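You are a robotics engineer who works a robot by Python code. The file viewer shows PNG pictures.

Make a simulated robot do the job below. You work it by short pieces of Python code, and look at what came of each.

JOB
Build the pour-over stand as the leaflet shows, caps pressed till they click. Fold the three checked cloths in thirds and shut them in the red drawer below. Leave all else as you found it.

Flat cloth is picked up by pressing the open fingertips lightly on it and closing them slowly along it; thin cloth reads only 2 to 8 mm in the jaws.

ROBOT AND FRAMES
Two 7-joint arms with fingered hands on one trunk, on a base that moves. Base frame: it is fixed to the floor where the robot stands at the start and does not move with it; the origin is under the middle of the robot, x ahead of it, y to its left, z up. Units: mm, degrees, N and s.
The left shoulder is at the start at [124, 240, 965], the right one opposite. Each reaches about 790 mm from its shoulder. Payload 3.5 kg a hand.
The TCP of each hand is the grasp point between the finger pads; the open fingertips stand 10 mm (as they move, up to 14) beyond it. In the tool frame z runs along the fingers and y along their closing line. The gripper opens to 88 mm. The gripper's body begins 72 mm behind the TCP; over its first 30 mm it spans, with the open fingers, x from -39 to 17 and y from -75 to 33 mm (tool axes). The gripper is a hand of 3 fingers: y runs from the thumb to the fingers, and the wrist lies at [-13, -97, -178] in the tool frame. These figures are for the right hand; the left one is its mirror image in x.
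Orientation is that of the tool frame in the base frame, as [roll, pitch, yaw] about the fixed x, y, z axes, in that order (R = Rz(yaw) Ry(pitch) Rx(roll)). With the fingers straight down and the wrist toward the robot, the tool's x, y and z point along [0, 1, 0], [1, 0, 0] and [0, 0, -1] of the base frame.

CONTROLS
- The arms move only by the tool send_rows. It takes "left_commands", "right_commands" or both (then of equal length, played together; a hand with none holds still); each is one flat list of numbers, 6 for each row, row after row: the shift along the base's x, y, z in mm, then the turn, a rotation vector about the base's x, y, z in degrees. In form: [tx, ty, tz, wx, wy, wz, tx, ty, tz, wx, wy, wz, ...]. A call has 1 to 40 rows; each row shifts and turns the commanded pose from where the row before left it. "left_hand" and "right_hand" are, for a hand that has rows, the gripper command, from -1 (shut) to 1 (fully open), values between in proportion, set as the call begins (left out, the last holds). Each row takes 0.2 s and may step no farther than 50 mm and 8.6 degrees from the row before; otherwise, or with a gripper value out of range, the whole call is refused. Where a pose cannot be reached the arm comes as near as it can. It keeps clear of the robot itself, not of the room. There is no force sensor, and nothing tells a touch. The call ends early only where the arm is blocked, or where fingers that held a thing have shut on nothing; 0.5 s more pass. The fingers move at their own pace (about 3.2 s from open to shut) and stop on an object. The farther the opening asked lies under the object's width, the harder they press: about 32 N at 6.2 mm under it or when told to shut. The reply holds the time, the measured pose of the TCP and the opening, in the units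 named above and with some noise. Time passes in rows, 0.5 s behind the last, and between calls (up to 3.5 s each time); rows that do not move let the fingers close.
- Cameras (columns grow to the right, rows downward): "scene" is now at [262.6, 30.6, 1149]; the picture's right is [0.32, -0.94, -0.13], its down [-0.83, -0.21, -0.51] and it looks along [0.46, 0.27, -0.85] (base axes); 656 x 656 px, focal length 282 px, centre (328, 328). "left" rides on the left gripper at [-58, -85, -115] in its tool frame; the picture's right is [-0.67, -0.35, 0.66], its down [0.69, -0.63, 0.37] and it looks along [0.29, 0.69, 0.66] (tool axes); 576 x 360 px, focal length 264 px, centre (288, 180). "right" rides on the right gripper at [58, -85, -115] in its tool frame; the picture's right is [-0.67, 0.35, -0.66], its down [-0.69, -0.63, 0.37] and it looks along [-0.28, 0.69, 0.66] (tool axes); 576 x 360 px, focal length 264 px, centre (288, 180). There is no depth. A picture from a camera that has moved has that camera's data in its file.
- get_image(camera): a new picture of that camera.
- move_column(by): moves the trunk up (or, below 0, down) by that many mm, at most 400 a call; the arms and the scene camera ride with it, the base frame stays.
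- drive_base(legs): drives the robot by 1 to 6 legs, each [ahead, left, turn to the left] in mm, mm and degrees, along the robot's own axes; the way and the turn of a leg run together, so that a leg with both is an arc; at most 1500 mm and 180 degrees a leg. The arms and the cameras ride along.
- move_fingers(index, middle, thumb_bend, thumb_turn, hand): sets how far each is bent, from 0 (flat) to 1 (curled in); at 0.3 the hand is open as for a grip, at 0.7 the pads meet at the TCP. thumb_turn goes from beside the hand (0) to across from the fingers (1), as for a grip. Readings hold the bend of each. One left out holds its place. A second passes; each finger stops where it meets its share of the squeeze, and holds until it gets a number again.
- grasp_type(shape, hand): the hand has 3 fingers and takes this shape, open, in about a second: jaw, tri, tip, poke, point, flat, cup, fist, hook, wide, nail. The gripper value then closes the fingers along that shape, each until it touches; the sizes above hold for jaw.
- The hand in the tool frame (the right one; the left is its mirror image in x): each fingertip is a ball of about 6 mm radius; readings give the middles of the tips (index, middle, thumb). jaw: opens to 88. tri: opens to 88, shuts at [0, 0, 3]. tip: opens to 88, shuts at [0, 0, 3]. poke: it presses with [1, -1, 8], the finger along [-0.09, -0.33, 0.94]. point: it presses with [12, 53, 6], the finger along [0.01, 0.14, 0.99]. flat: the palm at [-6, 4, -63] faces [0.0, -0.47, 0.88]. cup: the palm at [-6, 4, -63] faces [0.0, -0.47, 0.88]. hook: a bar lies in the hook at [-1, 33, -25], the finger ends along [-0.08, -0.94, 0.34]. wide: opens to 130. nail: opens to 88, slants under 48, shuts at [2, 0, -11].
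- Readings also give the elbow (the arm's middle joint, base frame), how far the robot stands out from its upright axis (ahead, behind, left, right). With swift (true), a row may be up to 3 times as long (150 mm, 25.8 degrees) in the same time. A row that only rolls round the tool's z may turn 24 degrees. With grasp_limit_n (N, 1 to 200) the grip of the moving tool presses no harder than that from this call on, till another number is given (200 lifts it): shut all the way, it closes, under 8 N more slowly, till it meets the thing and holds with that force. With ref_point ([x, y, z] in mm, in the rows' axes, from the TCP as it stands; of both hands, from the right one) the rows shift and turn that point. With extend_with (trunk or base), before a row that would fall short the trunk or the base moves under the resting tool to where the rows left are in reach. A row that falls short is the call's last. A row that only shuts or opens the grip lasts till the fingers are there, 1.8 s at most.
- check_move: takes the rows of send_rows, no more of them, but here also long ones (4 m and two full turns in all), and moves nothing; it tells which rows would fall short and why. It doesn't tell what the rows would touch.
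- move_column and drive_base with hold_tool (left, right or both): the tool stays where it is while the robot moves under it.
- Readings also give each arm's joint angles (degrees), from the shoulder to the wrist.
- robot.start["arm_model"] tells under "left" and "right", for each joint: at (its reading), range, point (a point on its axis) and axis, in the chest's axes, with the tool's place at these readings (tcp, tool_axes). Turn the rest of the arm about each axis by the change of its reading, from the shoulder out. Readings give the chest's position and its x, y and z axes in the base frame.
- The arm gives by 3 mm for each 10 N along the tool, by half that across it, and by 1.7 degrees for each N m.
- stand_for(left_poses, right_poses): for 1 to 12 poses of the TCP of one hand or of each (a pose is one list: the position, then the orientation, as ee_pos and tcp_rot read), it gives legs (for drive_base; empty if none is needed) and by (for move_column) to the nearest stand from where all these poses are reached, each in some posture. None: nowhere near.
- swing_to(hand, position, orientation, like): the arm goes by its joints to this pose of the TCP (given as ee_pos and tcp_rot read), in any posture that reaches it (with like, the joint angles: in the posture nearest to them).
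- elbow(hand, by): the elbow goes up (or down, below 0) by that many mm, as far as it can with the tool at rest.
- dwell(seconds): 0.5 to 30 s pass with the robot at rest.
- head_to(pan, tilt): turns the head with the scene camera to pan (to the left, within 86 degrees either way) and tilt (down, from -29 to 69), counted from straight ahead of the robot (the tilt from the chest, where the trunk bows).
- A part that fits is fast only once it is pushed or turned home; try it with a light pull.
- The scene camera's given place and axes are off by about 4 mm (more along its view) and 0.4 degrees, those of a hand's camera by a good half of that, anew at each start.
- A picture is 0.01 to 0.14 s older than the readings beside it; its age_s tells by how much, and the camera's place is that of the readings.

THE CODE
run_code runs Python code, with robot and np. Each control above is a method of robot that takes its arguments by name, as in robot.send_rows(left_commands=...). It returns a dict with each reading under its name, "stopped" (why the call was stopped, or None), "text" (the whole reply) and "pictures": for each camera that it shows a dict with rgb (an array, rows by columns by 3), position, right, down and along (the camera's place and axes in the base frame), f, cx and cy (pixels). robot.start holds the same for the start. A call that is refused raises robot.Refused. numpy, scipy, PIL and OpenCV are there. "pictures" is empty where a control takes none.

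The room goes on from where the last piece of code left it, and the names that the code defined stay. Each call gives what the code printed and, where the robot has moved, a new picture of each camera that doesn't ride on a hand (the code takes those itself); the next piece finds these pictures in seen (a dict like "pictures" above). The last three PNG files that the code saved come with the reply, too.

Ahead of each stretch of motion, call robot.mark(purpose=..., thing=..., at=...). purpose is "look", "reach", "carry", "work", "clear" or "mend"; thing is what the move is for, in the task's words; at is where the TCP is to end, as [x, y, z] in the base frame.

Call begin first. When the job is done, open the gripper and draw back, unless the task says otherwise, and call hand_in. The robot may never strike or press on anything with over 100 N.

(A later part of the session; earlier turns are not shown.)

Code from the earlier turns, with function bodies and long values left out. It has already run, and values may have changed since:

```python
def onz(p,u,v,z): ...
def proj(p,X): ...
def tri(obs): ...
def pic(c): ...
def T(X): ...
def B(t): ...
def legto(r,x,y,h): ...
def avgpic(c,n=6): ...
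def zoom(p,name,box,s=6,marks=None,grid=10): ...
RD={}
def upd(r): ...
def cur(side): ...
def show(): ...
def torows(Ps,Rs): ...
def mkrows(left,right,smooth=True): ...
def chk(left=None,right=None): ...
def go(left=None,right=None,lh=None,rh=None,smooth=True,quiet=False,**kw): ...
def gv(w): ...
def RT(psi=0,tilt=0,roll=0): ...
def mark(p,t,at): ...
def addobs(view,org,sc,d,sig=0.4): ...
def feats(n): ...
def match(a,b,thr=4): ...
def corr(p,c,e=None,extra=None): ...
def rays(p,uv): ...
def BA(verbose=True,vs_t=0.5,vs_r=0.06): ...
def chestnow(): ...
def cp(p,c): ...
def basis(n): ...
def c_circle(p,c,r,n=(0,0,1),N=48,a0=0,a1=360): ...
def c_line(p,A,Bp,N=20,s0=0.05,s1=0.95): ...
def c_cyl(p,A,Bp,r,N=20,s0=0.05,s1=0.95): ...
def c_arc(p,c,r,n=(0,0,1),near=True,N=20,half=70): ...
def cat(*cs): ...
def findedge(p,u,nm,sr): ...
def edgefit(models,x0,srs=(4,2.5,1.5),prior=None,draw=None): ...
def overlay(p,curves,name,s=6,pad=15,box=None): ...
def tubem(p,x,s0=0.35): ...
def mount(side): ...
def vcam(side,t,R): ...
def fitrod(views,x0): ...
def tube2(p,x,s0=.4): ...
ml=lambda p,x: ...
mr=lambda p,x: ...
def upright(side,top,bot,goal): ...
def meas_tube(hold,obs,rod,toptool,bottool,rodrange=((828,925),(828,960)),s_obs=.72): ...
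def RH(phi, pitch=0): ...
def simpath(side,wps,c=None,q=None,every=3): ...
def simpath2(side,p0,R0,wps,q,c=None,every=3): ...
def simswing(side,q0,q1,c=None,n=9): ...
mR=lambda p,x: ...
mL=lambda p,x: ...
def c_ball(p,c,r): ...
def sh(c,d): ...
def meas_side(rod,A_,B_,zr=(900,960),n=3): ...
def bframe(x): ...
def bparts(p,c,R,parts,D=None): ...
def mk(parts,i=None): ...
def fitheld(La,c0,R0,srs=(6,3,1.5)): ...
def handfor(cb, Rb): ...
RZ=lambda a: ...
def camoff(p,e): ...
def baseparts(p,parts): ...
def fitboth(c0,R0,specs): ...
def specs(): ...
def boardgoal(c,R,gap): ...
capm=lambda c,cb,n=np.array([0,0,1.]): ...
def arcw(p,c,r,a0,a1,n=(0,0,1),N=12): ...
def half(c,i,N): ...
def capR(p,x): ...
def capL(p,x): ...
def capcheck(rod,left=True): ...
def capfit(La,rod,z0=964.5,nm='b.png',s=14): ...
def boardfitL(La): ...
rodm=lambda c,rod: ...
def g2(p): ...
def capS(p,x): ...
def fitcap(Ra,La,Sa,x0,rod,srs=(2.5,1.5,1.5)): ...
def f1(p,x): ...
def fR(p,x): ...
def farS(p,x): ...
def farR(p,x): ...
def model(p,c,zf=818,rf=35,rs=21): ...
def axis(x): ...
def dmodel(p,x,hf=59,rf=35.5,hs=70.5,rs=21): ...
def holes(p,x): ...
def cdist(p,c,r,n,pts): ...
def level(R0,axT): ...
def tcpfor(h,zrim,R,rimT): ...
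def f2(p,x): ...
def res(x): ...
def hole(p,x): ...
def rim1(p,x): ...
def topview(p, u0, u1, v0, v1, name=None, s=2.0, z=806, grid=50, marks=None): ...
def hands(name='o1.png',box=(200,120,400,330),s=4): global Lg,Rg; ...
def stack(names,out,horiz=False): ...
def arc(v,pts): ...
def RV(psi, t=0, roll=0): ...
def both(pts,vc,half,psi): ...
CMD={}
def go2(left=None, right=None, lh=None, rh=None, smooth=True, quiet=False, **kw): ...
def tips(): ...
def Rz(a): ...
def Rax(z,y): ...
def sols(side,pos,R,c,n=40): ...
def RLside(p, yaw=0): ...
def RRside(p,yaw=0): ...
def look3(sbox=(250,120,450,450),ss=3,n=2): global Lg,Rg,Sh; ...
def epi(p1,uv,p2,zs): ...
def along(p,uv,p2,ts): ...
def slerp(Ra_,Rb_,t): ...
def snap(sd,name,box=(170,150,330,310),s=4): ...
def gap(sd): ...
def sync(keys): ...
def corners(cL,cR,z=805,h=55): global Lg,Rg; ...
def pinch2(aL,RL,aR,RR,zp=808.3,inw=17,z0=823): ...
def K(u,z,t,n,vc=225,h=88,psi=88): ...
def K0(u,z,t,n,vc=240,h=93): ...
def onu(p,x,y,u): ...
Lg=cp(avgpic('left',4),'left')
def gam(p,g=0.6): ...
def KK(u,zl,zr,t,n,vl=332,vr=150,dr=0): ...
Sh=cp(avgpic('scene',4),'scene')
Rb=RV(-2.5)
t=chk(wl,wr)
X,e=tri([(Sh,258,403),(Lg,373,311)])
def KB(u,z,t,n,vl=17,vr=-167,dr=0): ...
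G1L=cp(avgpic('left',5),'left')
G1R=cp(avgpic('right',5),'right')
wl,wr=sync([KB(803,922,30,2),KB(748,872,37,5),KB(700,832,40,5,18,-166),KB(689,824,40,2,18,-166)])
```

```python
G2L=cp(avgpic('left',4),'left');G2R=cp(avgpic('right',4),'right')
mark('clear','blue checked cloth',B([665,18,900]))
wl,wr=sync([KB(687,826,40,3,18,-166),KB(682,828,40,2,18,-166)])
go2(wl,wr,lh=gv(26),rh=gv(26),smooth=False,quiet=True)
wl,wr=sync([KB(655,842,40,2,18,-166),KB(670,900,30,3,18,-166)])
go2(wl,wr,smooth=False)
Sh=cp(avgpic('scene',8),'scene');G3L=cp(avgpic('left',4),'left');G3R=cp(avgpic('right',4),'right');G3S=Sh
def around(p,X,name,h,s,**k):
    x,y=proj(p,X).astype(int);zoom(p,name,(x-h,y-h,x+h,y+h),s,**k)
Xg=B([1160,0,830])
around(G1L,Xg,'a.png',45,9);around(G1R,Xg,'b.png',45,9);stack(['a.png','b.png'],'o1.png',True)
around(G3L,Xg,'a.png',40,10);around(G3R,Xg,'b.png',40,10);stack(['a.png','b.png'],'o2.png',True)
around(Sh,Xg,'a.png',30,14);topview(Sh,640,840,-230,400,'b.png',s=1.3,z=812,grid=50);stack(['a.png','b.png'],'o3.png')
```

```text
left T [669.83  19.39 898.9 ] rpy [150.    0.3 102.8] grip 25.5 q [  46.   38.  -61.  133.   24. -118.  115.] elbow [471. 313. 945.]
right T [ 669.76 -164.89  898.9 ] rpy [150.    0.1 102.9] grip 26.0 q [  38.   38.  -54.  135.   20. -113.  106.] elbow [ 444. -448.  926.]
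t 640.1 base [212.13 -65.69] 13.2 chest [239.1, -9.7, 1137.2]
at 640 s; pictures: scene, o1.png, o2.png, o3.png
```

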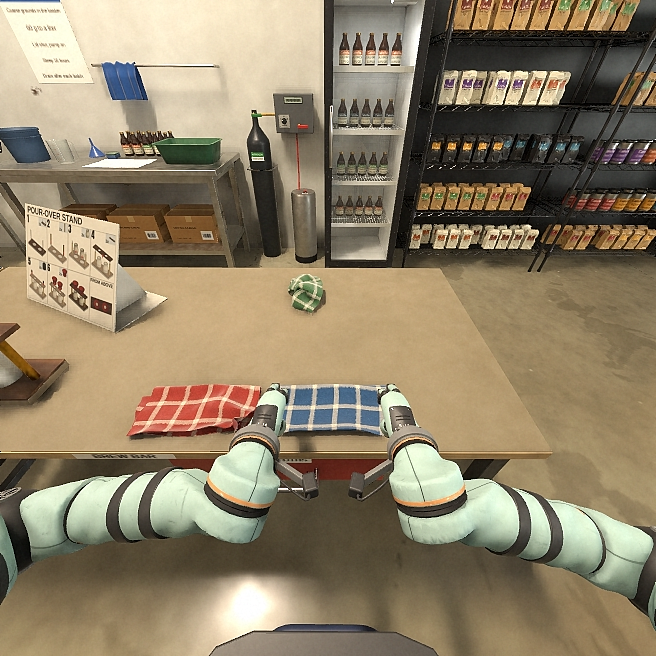

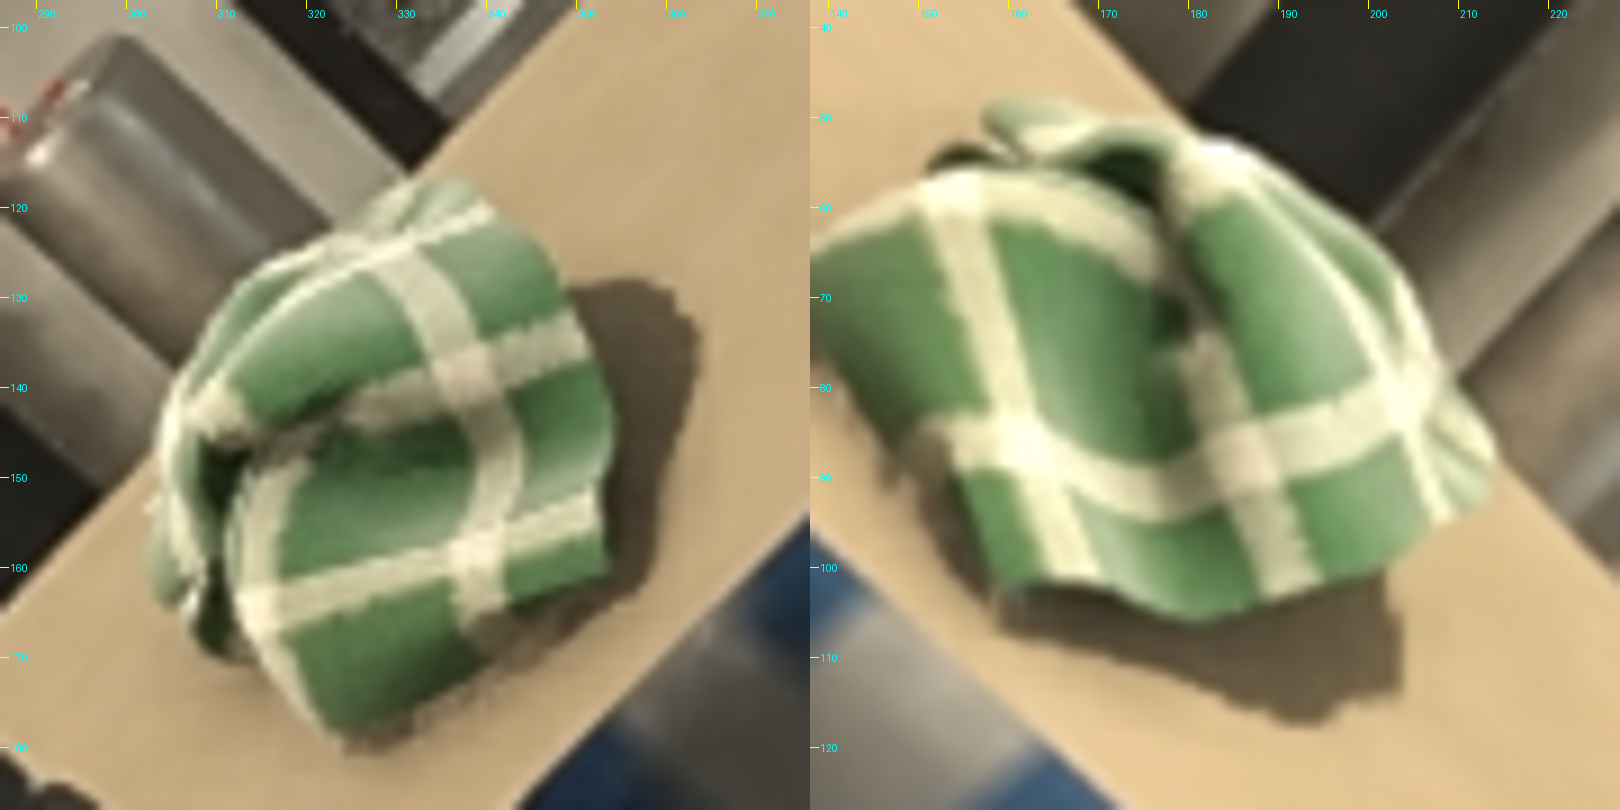

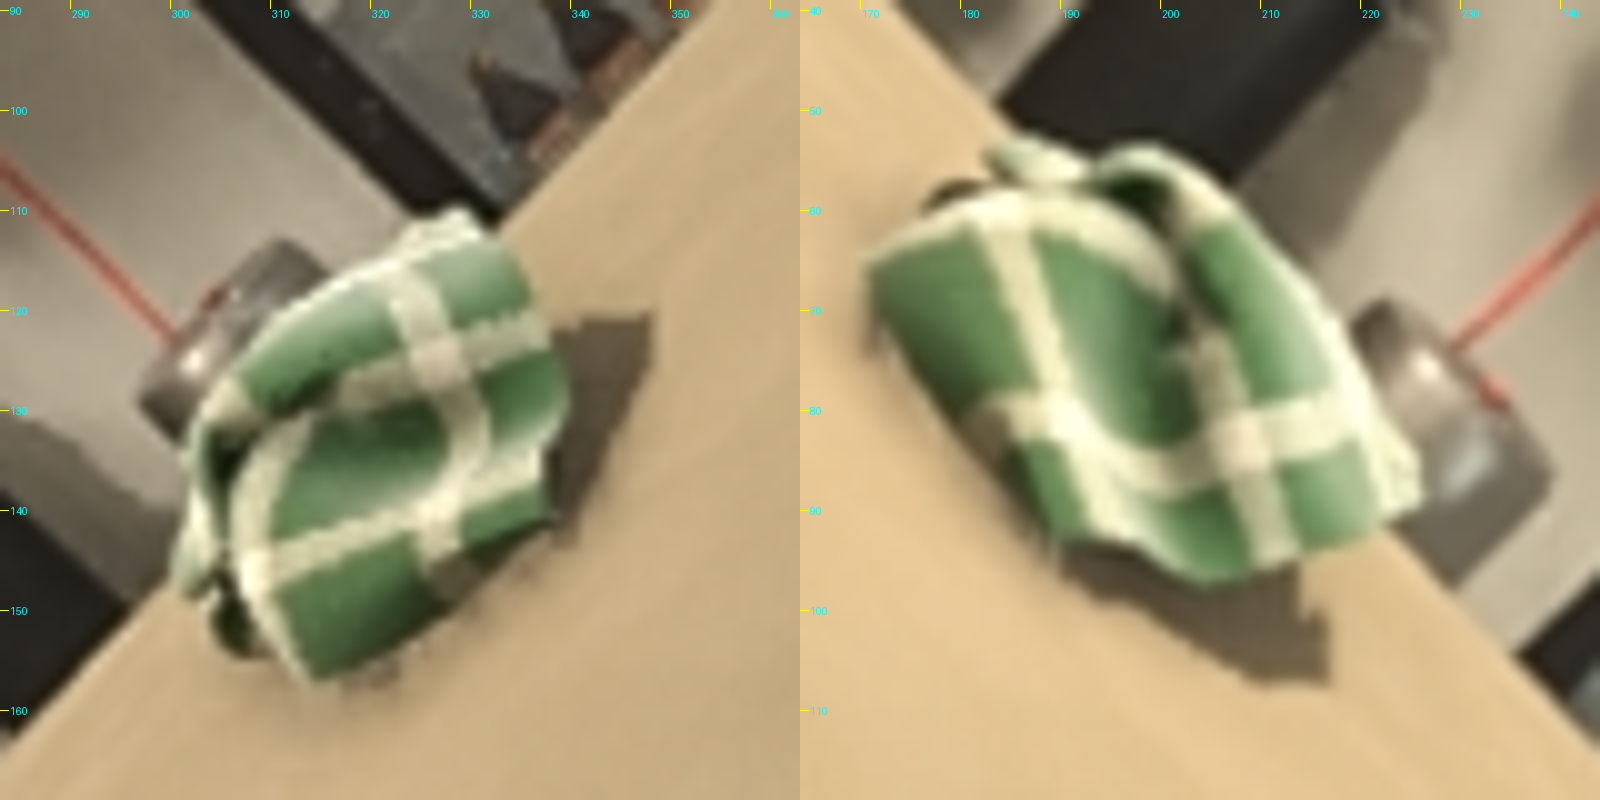

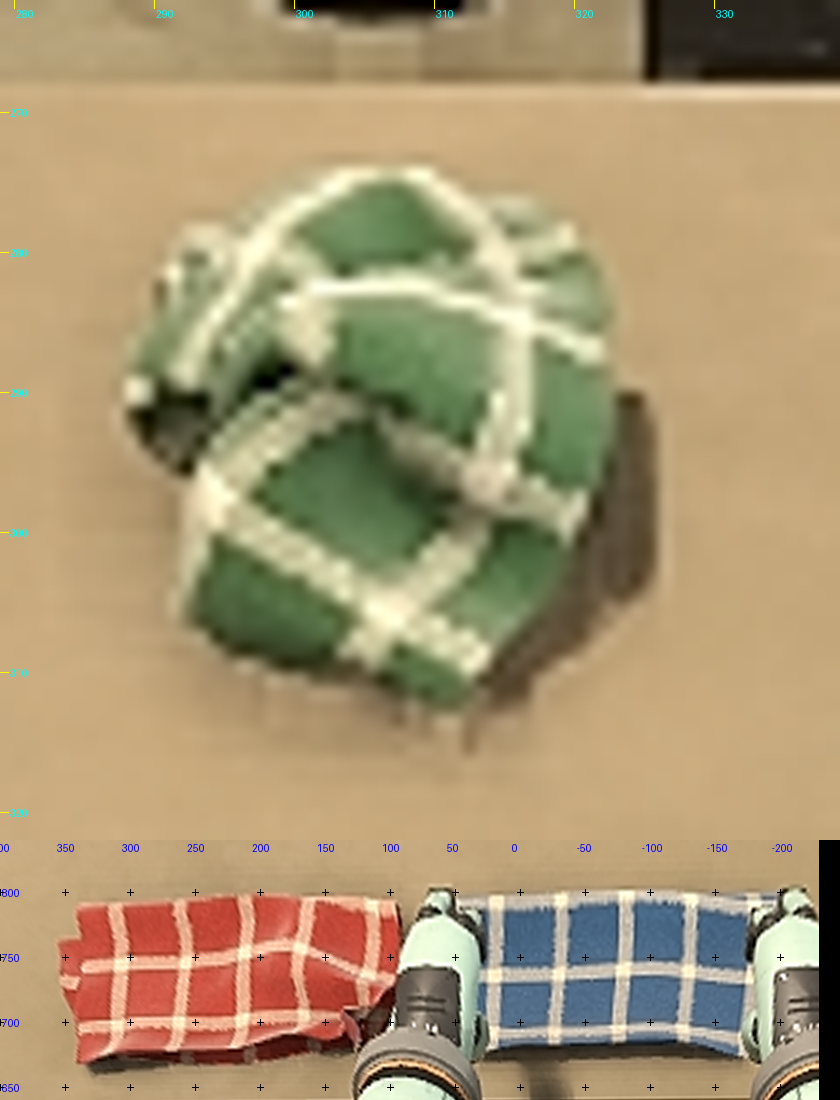

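```python
pts={'near':[(G1L,353.5,160.5),(G1R,159,102.5),(G3L,338,140.7),(G3R,190,93.3),(G3S,311.5,312.5)],
'A':[(G1L,352,153.5),(G1R,168,101),(G3L,337,135.5),(G3R,195.5,93),(G3S,313.5,309)],
'B':[(G1L,350.5,134),(G1R,192,102),(G3L,337.5,121.5),(G3R,212,95),(G3S,320,299)],
'C':[(G1L,340.5,120),(G1R,208.5,94.5),(G3L,330.5,111.5),(G3R,223,90.5),(G3S,322,287)],
'xA':[(G1L,339,158),(G1R,162,87),(G3L,327,139.5),(G3R,190,82),(G3S,307,305.3)],
'xB':[(G1L,337.5,138.5),(G1R,186.5,88.5),(G3L,326.5,124.5),(G3R,208.5,83.5),(G3S,313.7,296.3)],
'xC':[(G1L,329,125.5),(G1R,203.5,82),(G3L,322,116),(G3R,219,80.5),(G3S,316,285)],
'yA':[(G1L,314.5,165),(G1R,153.5,58.5),(G3L,308,146),(G3R,184,59.5),(G3S,294.5,297.7)],
'leftend':[(G1L,323,178.5),(G3L,314.5,157),(G3R,170.5,66),(G3S,292,305.5)]}
for k,o in pts.items():
    X,e=tri(o);print(k,T(X).round(0),np.abs(e).max())
print({k:RD[k] for k in RD if 'stand' in k or 'out' in k});print(RD.keys())
```

```text
near [1087.   -9.  805.] 0.7
A [1097.  -15.  812.] 0.6
B [1133.  -35.  825.] 0.4
C [1176.  -40.  842.] 0.6
xA [1107.    7.  818.] 0.7
xB [1130.  -15.  837.] 0.9
xC [1176.  -20.  851.] 0.9
yA [1123.   47.  836.] 0.8
leftend [1118.   56.  808.] 0.4
{'stands out': [490.0, 260.0, 440.0, 460.0], "left joints allow a turn about the tool's z of": [120.0, -60.0], "right joints allow a turn about the tool's z of": [60.0, -100.0], 'right hand out of reach, approached as far as the arm can': 'row 27 (row 27: joint 4 at its end (1 is at the shoulder); short by 3.0 mm and 0.0 degrees)', 'left hand out of reach, approached as far as the arm can': 'row 1'}
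dict_keys(['robot x, y, heading', 'stopped', 'clock', 'left_ee_pos', 'left_tcp_rot', 'left_grip_width', 'left_shape', 'left_bend', 'left_fingertips', 'left_joint angles', 'left_elbow', 'right_ee_pos', 'right_tcp_rot', 'right_grip_width', 'right_shape', 'right_bend', 'right_fingertips', 'right_joint angles', 'right_elbow', 'trunk travel left (down, up)', 'stands out', 'chest position', 'chest axes', 'head pan, tilt', "left joints allow a turn about the tool's z of", "right joints allow a turn about the tool's z of", 'stopped in row 21 (right hand)', 'right hand out of reach, approached as far as the arm can', 'left hand out of reach, approached as far as the arm can'])
at 640 s; pictures: none, as the robot has not moved
```

```python
print(RD['trunk travel left (down, up)'])
zoom(G3S,'o1.png',(160,440,420,520),6,grid=10)
for xy in[(241,489),(317,489),(245,470),(316,470)]:
    print(xy,[T(onz(G3S,*xy,z)).round(0) for z in(690,710,730)])
```

```text
[-214.0, 240.0]
(241, 489) [array([615., 122., 690.]), array([608., 117., 710.]), array([601., 111., 730.])]
(317, 489) [array([616., -40., 690.]), array([609., -41., 710.]), array([602., -42., 730.])]
(245, 470) [array([654., 123., 690.]), array([646., 117., 710.]), array([638., 111., 730.])]
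(316, 470) [array([656., -37., 690.]), array([647., -38., 710.]), array([639., -38., 730.])]
at 640 s; pictures: o1.png
```

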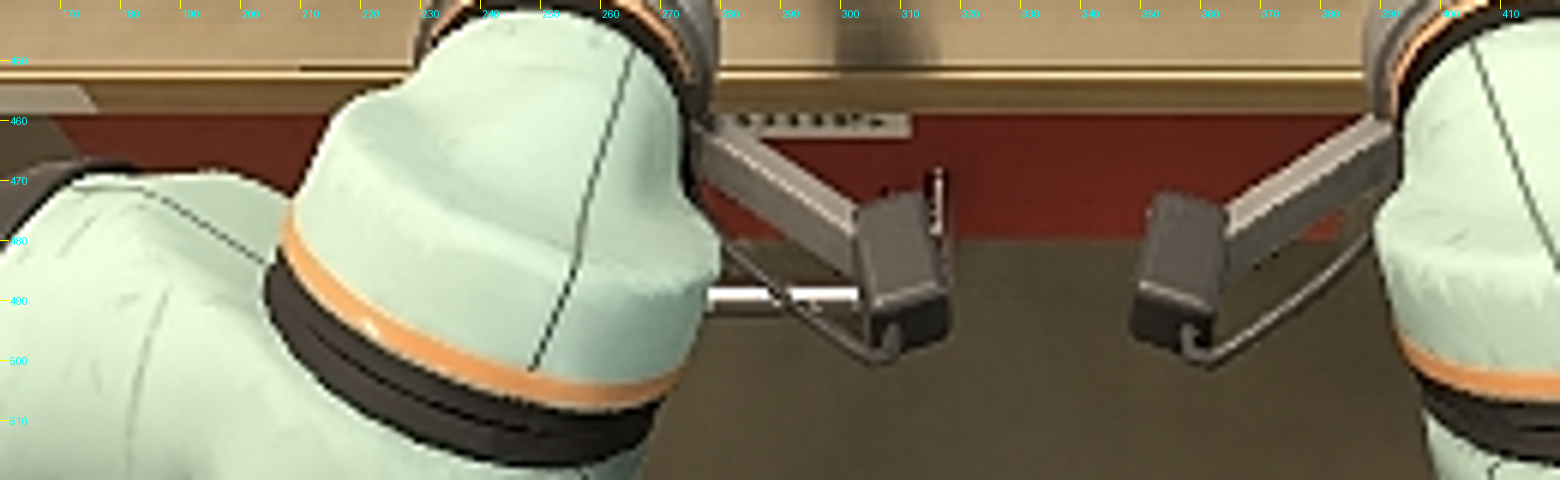

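```python
mark('reach','green checked cloth',B([1100,2,870]))
g=B([368,-140,0])
upd(robot.drive_base(legs=[legto(RD,g[0],g[1],13.1)]));CMD.clear();show()
wl=[(B([1085,2,875]),RV(0,28),35)]
t=chk(wl,None)
if 'every row' in t:
    go2(wl,None,lh=gv(36))
    Lg=cp(avgpic('left',5),'left');Sh=cp(avgpic('scene',4),'scene');Rg=cp(avgpic('right',4),'right')
    zoom(Lg,'o1.png',(200,60,576,360),4,grid=20)
    around(Rg,Xg,'o2.png',60,8)
```

```text
left T [828.76 -53.43 899.3 ] rpy [149.8   0.3 102.8] grip 25.5 q [  46.   38.  -61.  133.   24. -118.  115.] elbow [631. 240. 945.]
right T [ 828.2 -237.6  899.2] rpy [149.9   0.1 102.8] grip 26.0 q [  38.   38.  -54.  135.   20. -113.  106.] elbow [ 602. -520.  926.]
t 642.1 base [ 369.35 -134.82] 13.1 chest [409.7, -43.4, 1137.2]
8 every row is in reach
left fingertips at the last pose, as now bent (base frame): [[1075.0, 247.0, 881.0], [1071.0, 261.0, 881.0], [1040.0, 244.0, 864.0]]
left T [1085.02    2.13  874.6 ] rpy [152.    0.  103.1] grip 35.2 q [ 70.  39. -66.  76.  23. -58.  96.] elbow [ 709.  211. 1040.]
right T [ 828.42 -237.54  898.9 ] rpy [149.9   0.1 102.8] grip 26.0 q [  38.   38.  -54.  135.   20. -113.  106.] elbow [ 601. -520.  925.]
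t 644.5 base [ 369.16 -134.78] 13.1 chest [410.5, -43.2, 1137.2]
at 645 s; pictures: scene, o1.png, o2.png
```

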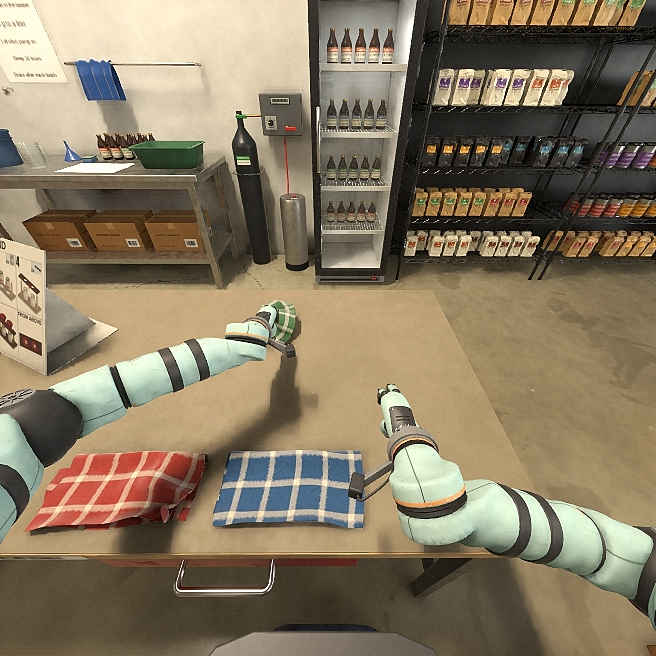

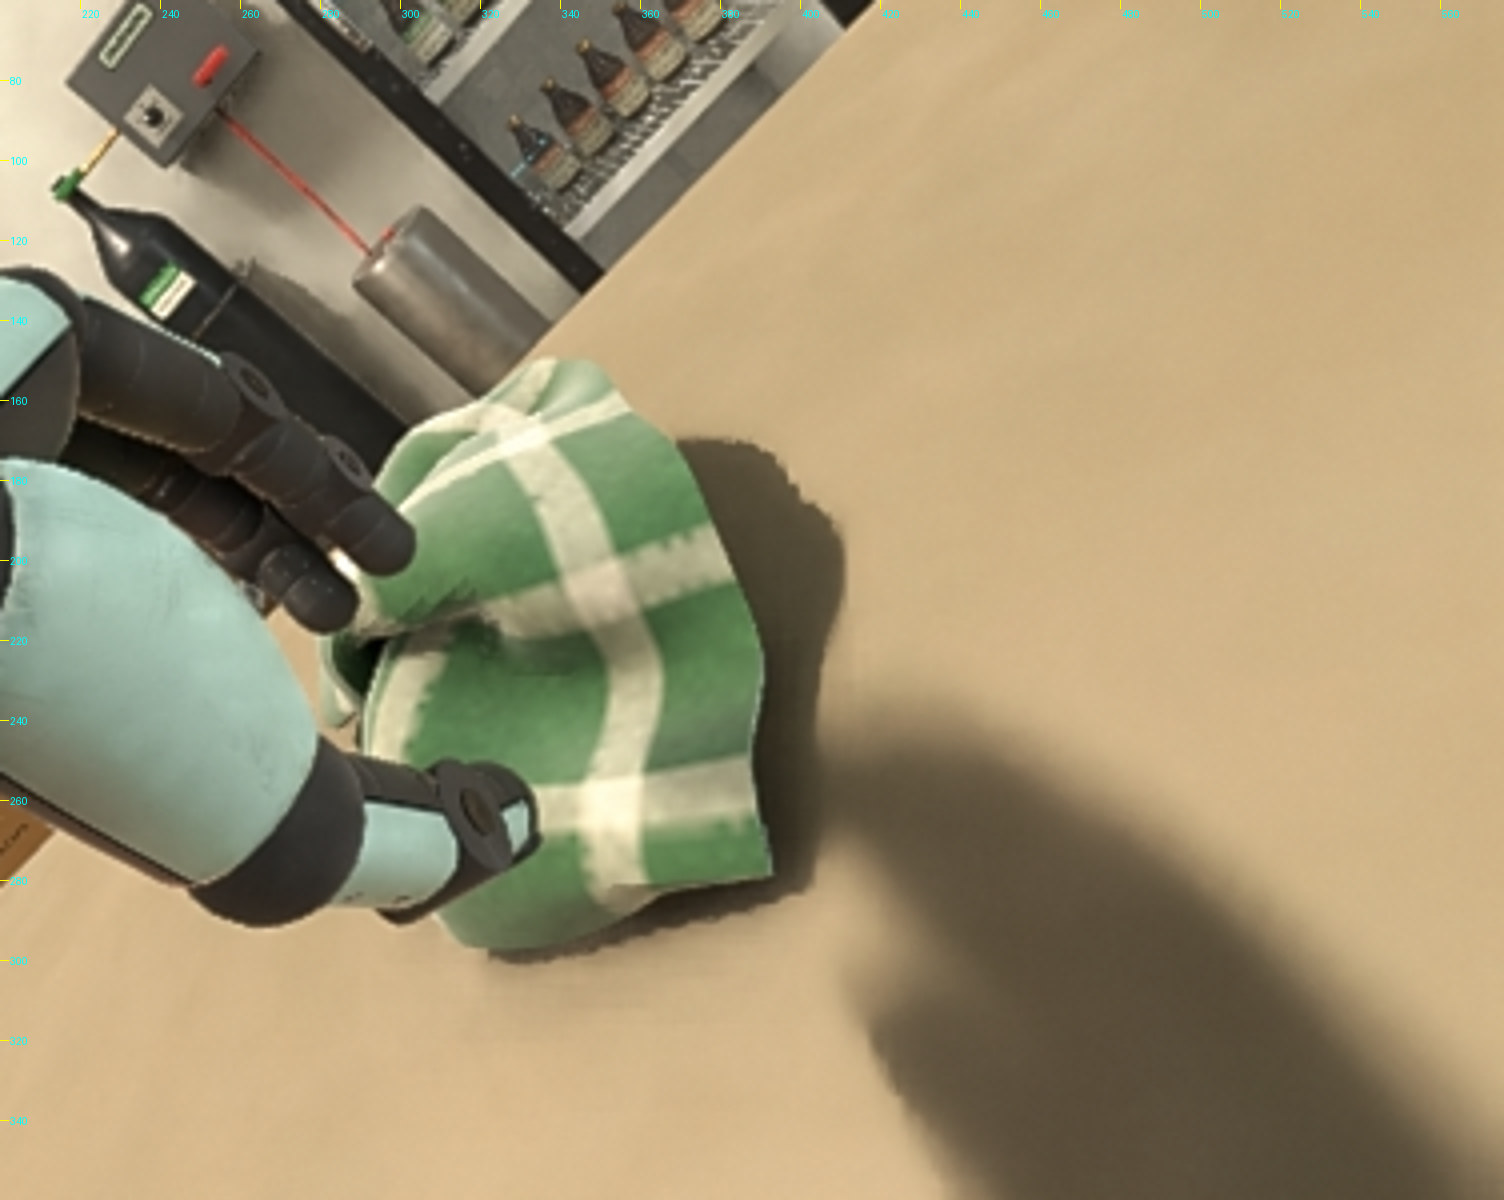

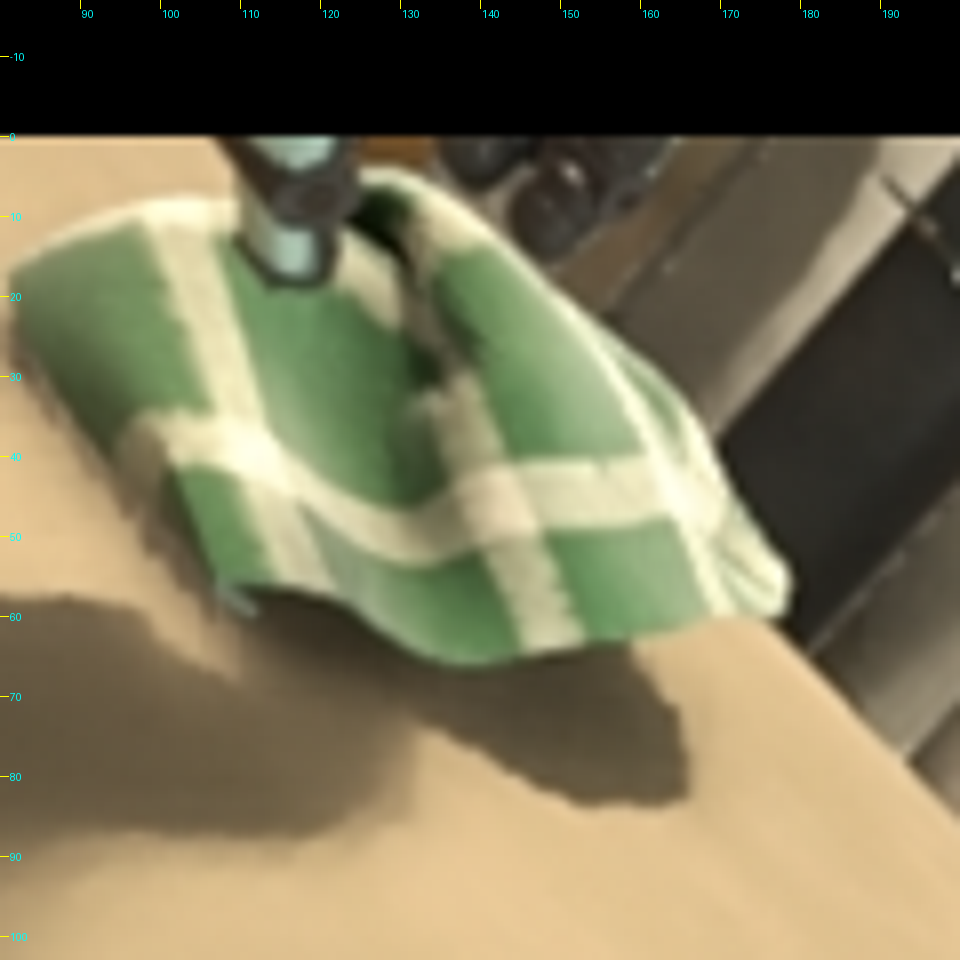

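```python
Rp=RV(-22,15);P=[1103,8]
mark('reach','green checked cloth',B([*P,813]))
wl=[(B([P[0]-3,P[1]+1,845]),Rp,14),(B([*P,818]),Rp,8)]
t=chk(wl+[(B([*P,812]),Rp,8)],None)
if 'every row' in t:
    go2(wl,None,quiet=True);print(T(cur('left')[0]),gap('left'))
    Lg=cp(pic('left'),'left');zoom(Lg,'a.png',(220,120,420,330),4,grid=20)
    go2([(B([*P,812]),Rp,2),('wait',1)],None,lh=gv(14),grasp_limit_n=7,smooth=False,quiet=True);print(gap('left'))
    go2([('wait',5)],None,lh=-1,smooth=False,quiet=True);tips()
    mark('carry','green checked cloth',B([1085,0,880]))
    go2([(B([1085,0,880]),RV(-15,22),18)],None,smooth=False);tips()
    Lg=cp(pic('left'),'left');zoom(Lg,'b.png',(220,120,420,330),4,grid=20);stack(['a.png','b.png'],'o1.png',True)
    Rg=cp(avgpic('right',2),'right');zoom(Rg,'o2.png',(0,0,300,200),4,grid=20)
```

```text
9 every row is in reach
left fingertips at the last pose, as now bent (base frame): [[1096.0, 249.0, 814.0], [1098.0, 263.0, 816.0], [1049.0, 262.0, 804.0]]
[1103.15    7.26  818.  ] 48.95
17.5
left gap 14.2 [[-4.6, 7.6, 2.6], [9.1, 8.8, 1.7], [-0.4, -6.0, 0.5]]
right gap 39.2 [[4.7, 18.8, 2.1], [-8.8, 19.3, 3.5], [1.0, -20.2, 2.0]]
left T [1084.48   -0.2   879.6 ] rpy [158.7  -5.6  89.3] grip 6.7 q [ 77.  43. -75.  74.  39. -44.  74.] elbow [ 718.  219. 1081.]
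right T [ 828.25 -237.4   898.9 ] rpy [149.9   0.1 102.9] grip 26.0 q [  38.   38.  -54.  135.   20. -114.  106.] elbow [ 602. -520.  924.]
t 652.2 base [ 369.16 -134.78] 13.1 chest [410.7, -43.1, 1136.4]
left gap 14.0 [[-4.0, 7.1, 2.6], [7.9, 8.3, 3.3], [-0.4, -6.3, 0.7]]
right gap 39.2 [[4.7, 18.8, 2.1], [-8.8, 19.3, 3.5], [1.0, -20.2, 2.0]]
at 652 s; pictures: scene, o1.png, o2.png
```

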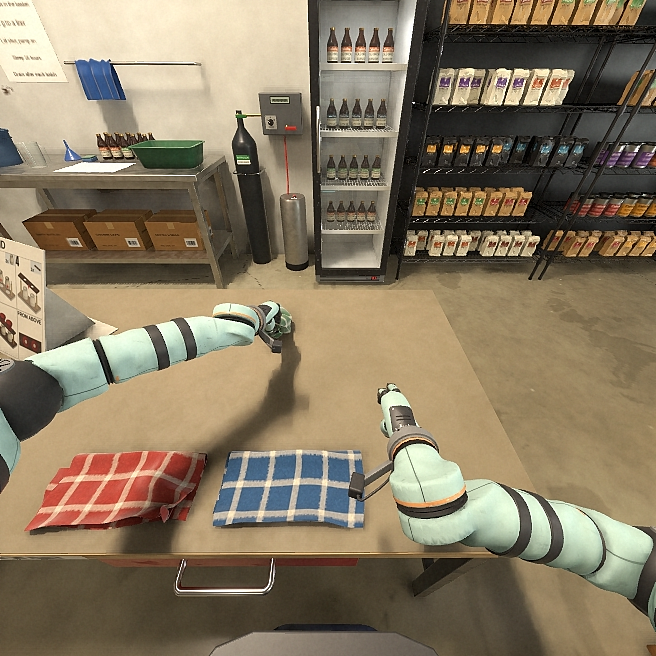

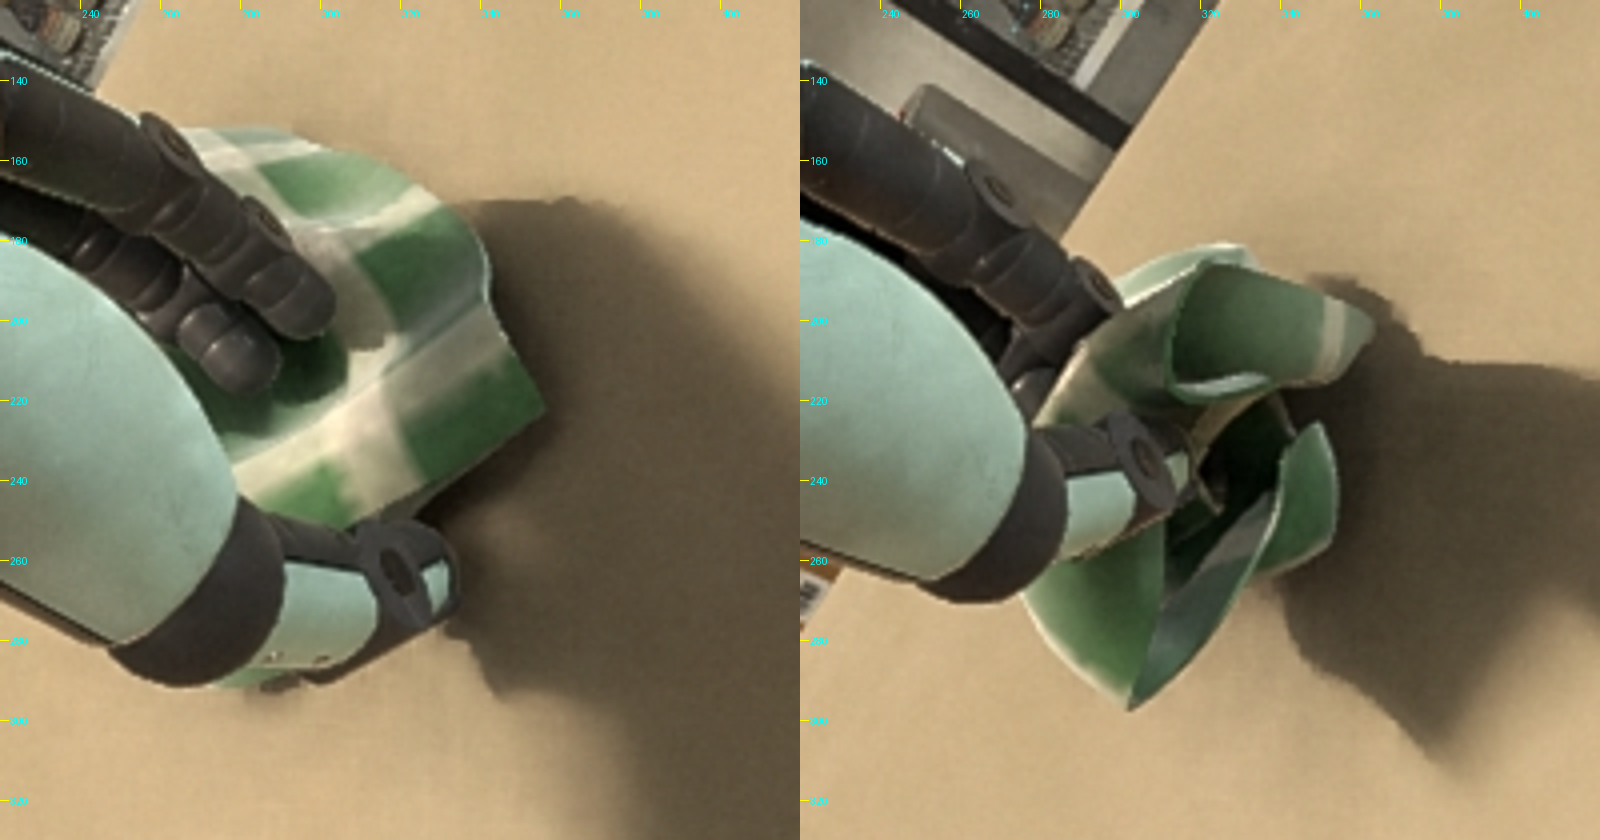

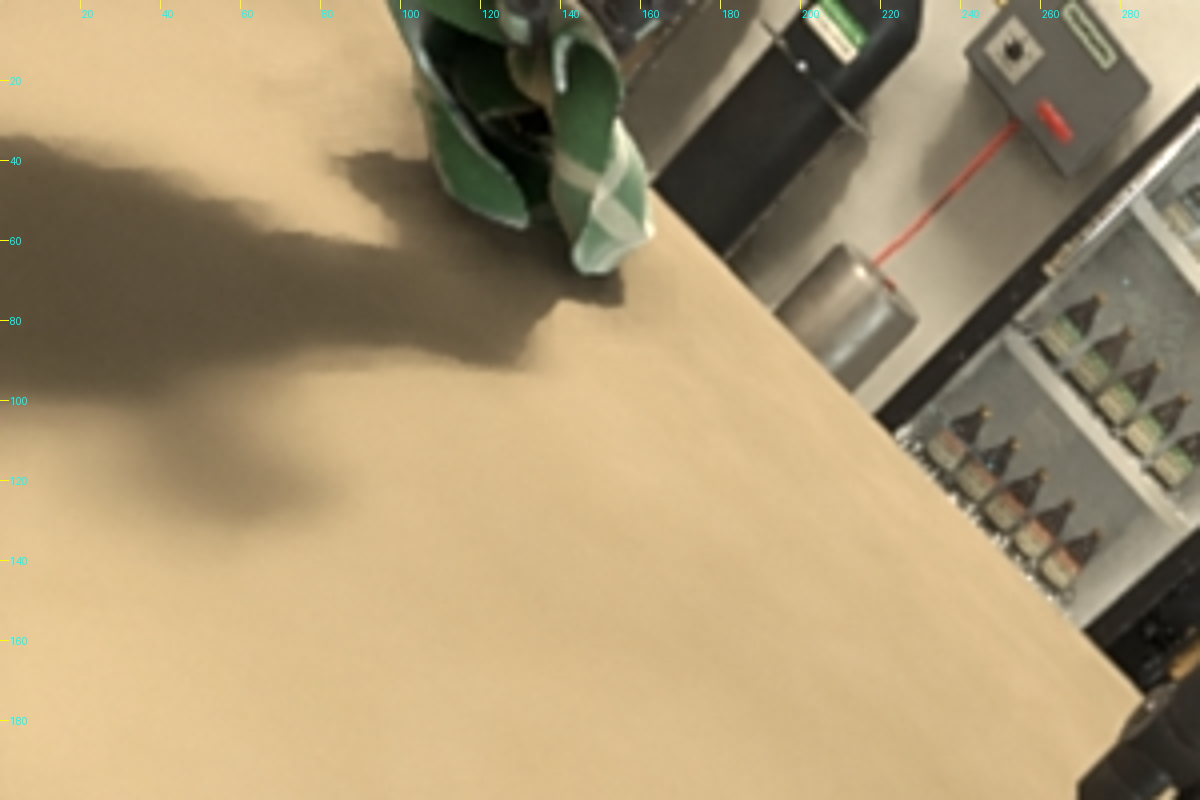

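```python
def RY(psi,t): return Rz(psi)@RV(0,t)
wl=[(B([1030,-35,1020]),RY(-25,32),30),(B([945,-90,1245]),RY(-45,52),30)]
p,R=cur('left');simpath2('left',p,R,wl,np.array(RD['left_joint angles'],float),every=4)
t=chk(wl,None)
if 'every row' in t:
    mark('carry','green checked cloth',B([945,-90,1245]))
    go2(wl,None);tips()
    upd(robot.dwell(seconds=1))
    look3((220,220,420,440),6,n=3)
```

```text
0 [1084.   -0.  880.] [ 78.  42. -75.  72.  39. -43.  73.] 0.0 elb [ 719.  215. 1079.] wr [ 934.   37. 1011.]
4 [1048.  -23.  973.] [ 80.  53. -71.  91.  40. -43.  74.] 0.0 elb [ 702.  259. 1115.] wr [ 893.   47. 1084.]
8 [1011.  -47. 1070.] [ 84.  61. -67. 102.  43. -39.  73.] 0.0 elb [ 686.  285. 1152.] wr [ 858.   55. 1155.]
12 [ 973.  -72. 1170.] [ 90.  67. -63. 108.  48. -32.  69.] 0.0 elb [ 672.  297. 1190.] wr [ 829.   60. 1226.]
15 [ 945.  -90. 1245.] [ 97.  69. -62. 109.  53. -25.  65.] 0.0 elb [ 663.  299. 1220.] wr [ 813.   60. 1278.]
15 every row is in reach
left fingertips at the last pose, as now bent (base frame): [[945.0, 120.0, 1249.0], [952.0, 130.0, 1250.0], [939.0, 127.0, 1240.0]]
left T [ 945.18  -90.07 1245.1 ] rpy [127.9   0.2  58.1] grip 4.1 q [ 97.  69. -62. 110.  52. -26.  66.] elbow [ 662.  301. 1221.]
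right T [ 828.49 -237.25  898.9 ] rpy [149.9   0.1 102.9] grip 26.0 q [  38.   38.  -54.  135.   20. -113.  106.] elbow [ 601. -521.  927.]
t 656.0 base [ 369.16 -134.78] 13.1 chest [409.8, -43.0, 1138.0]
left gap 12.6 [[-5.5, 7.0, 2.8], [8.9, 6.1, 4.0], [-1.1, -6.0, 1.4]]
right gap 39.2 [[4.7, 18.8, 2.1], [-8.8, 19.3, 3.5], [1.0, -20.2, 2.0]]
at 661 s; pictures: scene, o1.png, o2.png
```

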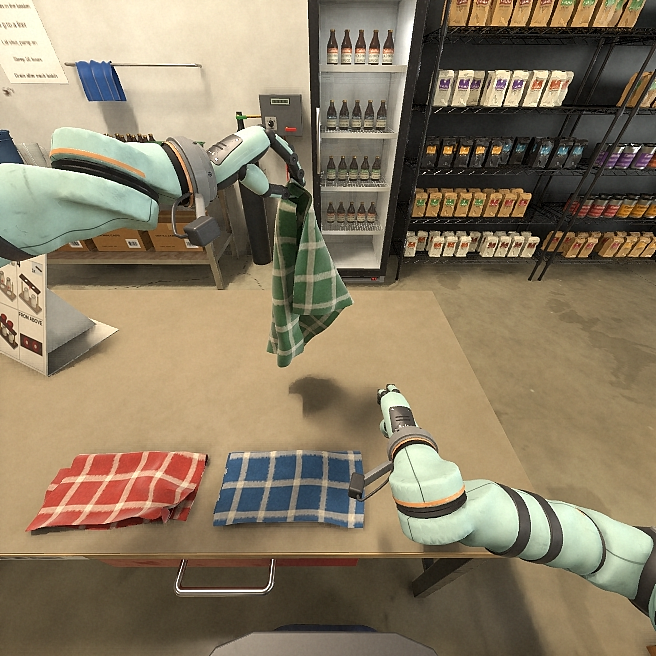

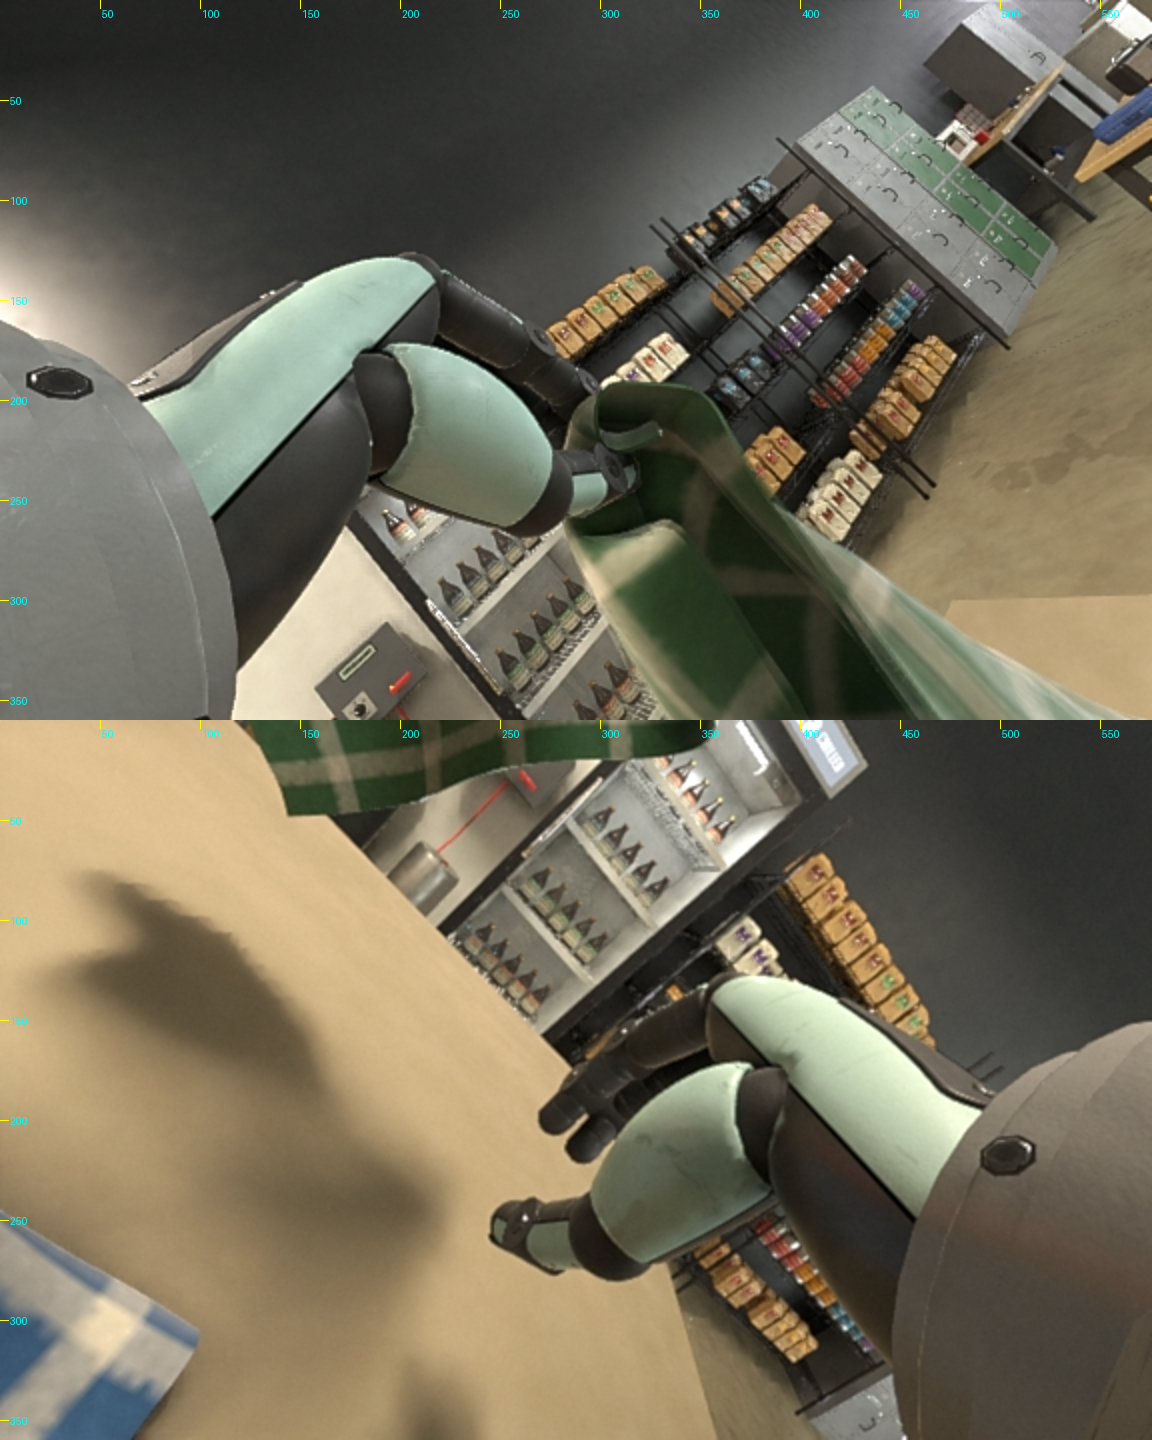

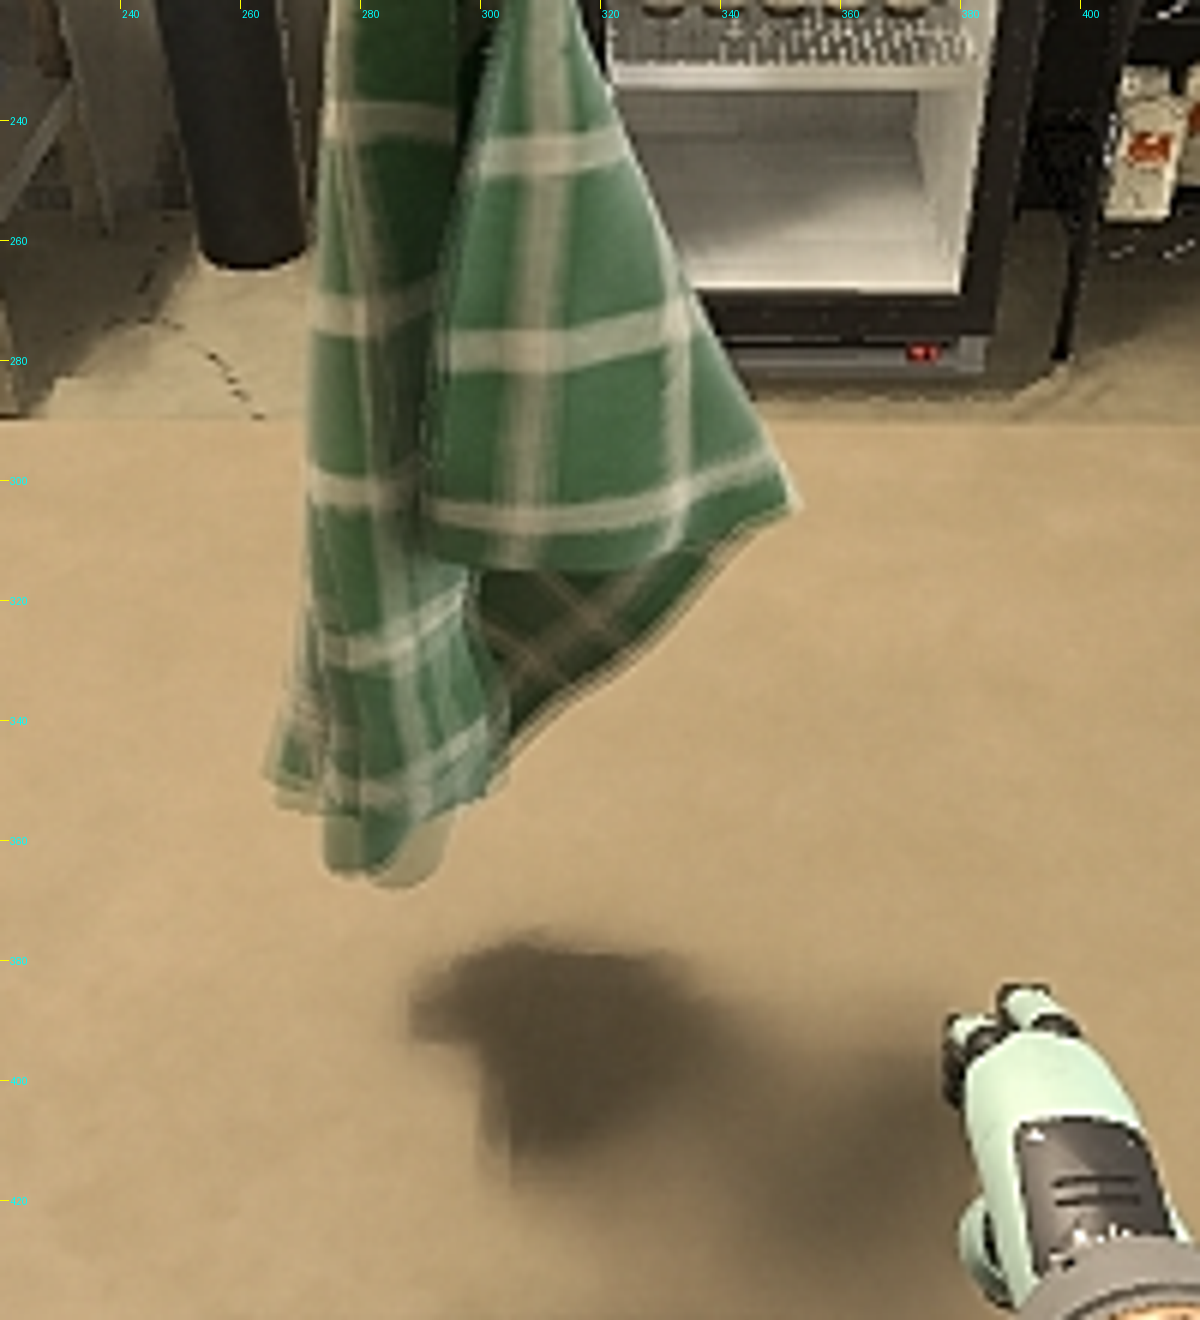

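```python
Sh=cp(avgpic('scene',4),'scene');Lg=cp(avgpic('left',4),'left');Rg=cp(avgpic('right',3),'right')
zoom(gam(Sh,.7),'o2.png',(245,165,365,380),7,grid=10)
zoom(gam(Lg,.6),'o1.png',(260,170,480,360),6,grid=20)
zoom(gam(Rg,.6),'o3.png',(80,0,400,100),4,grid=20)
```

```text
at 662 s; pictures: o2.png, o1.png, o3.png
```

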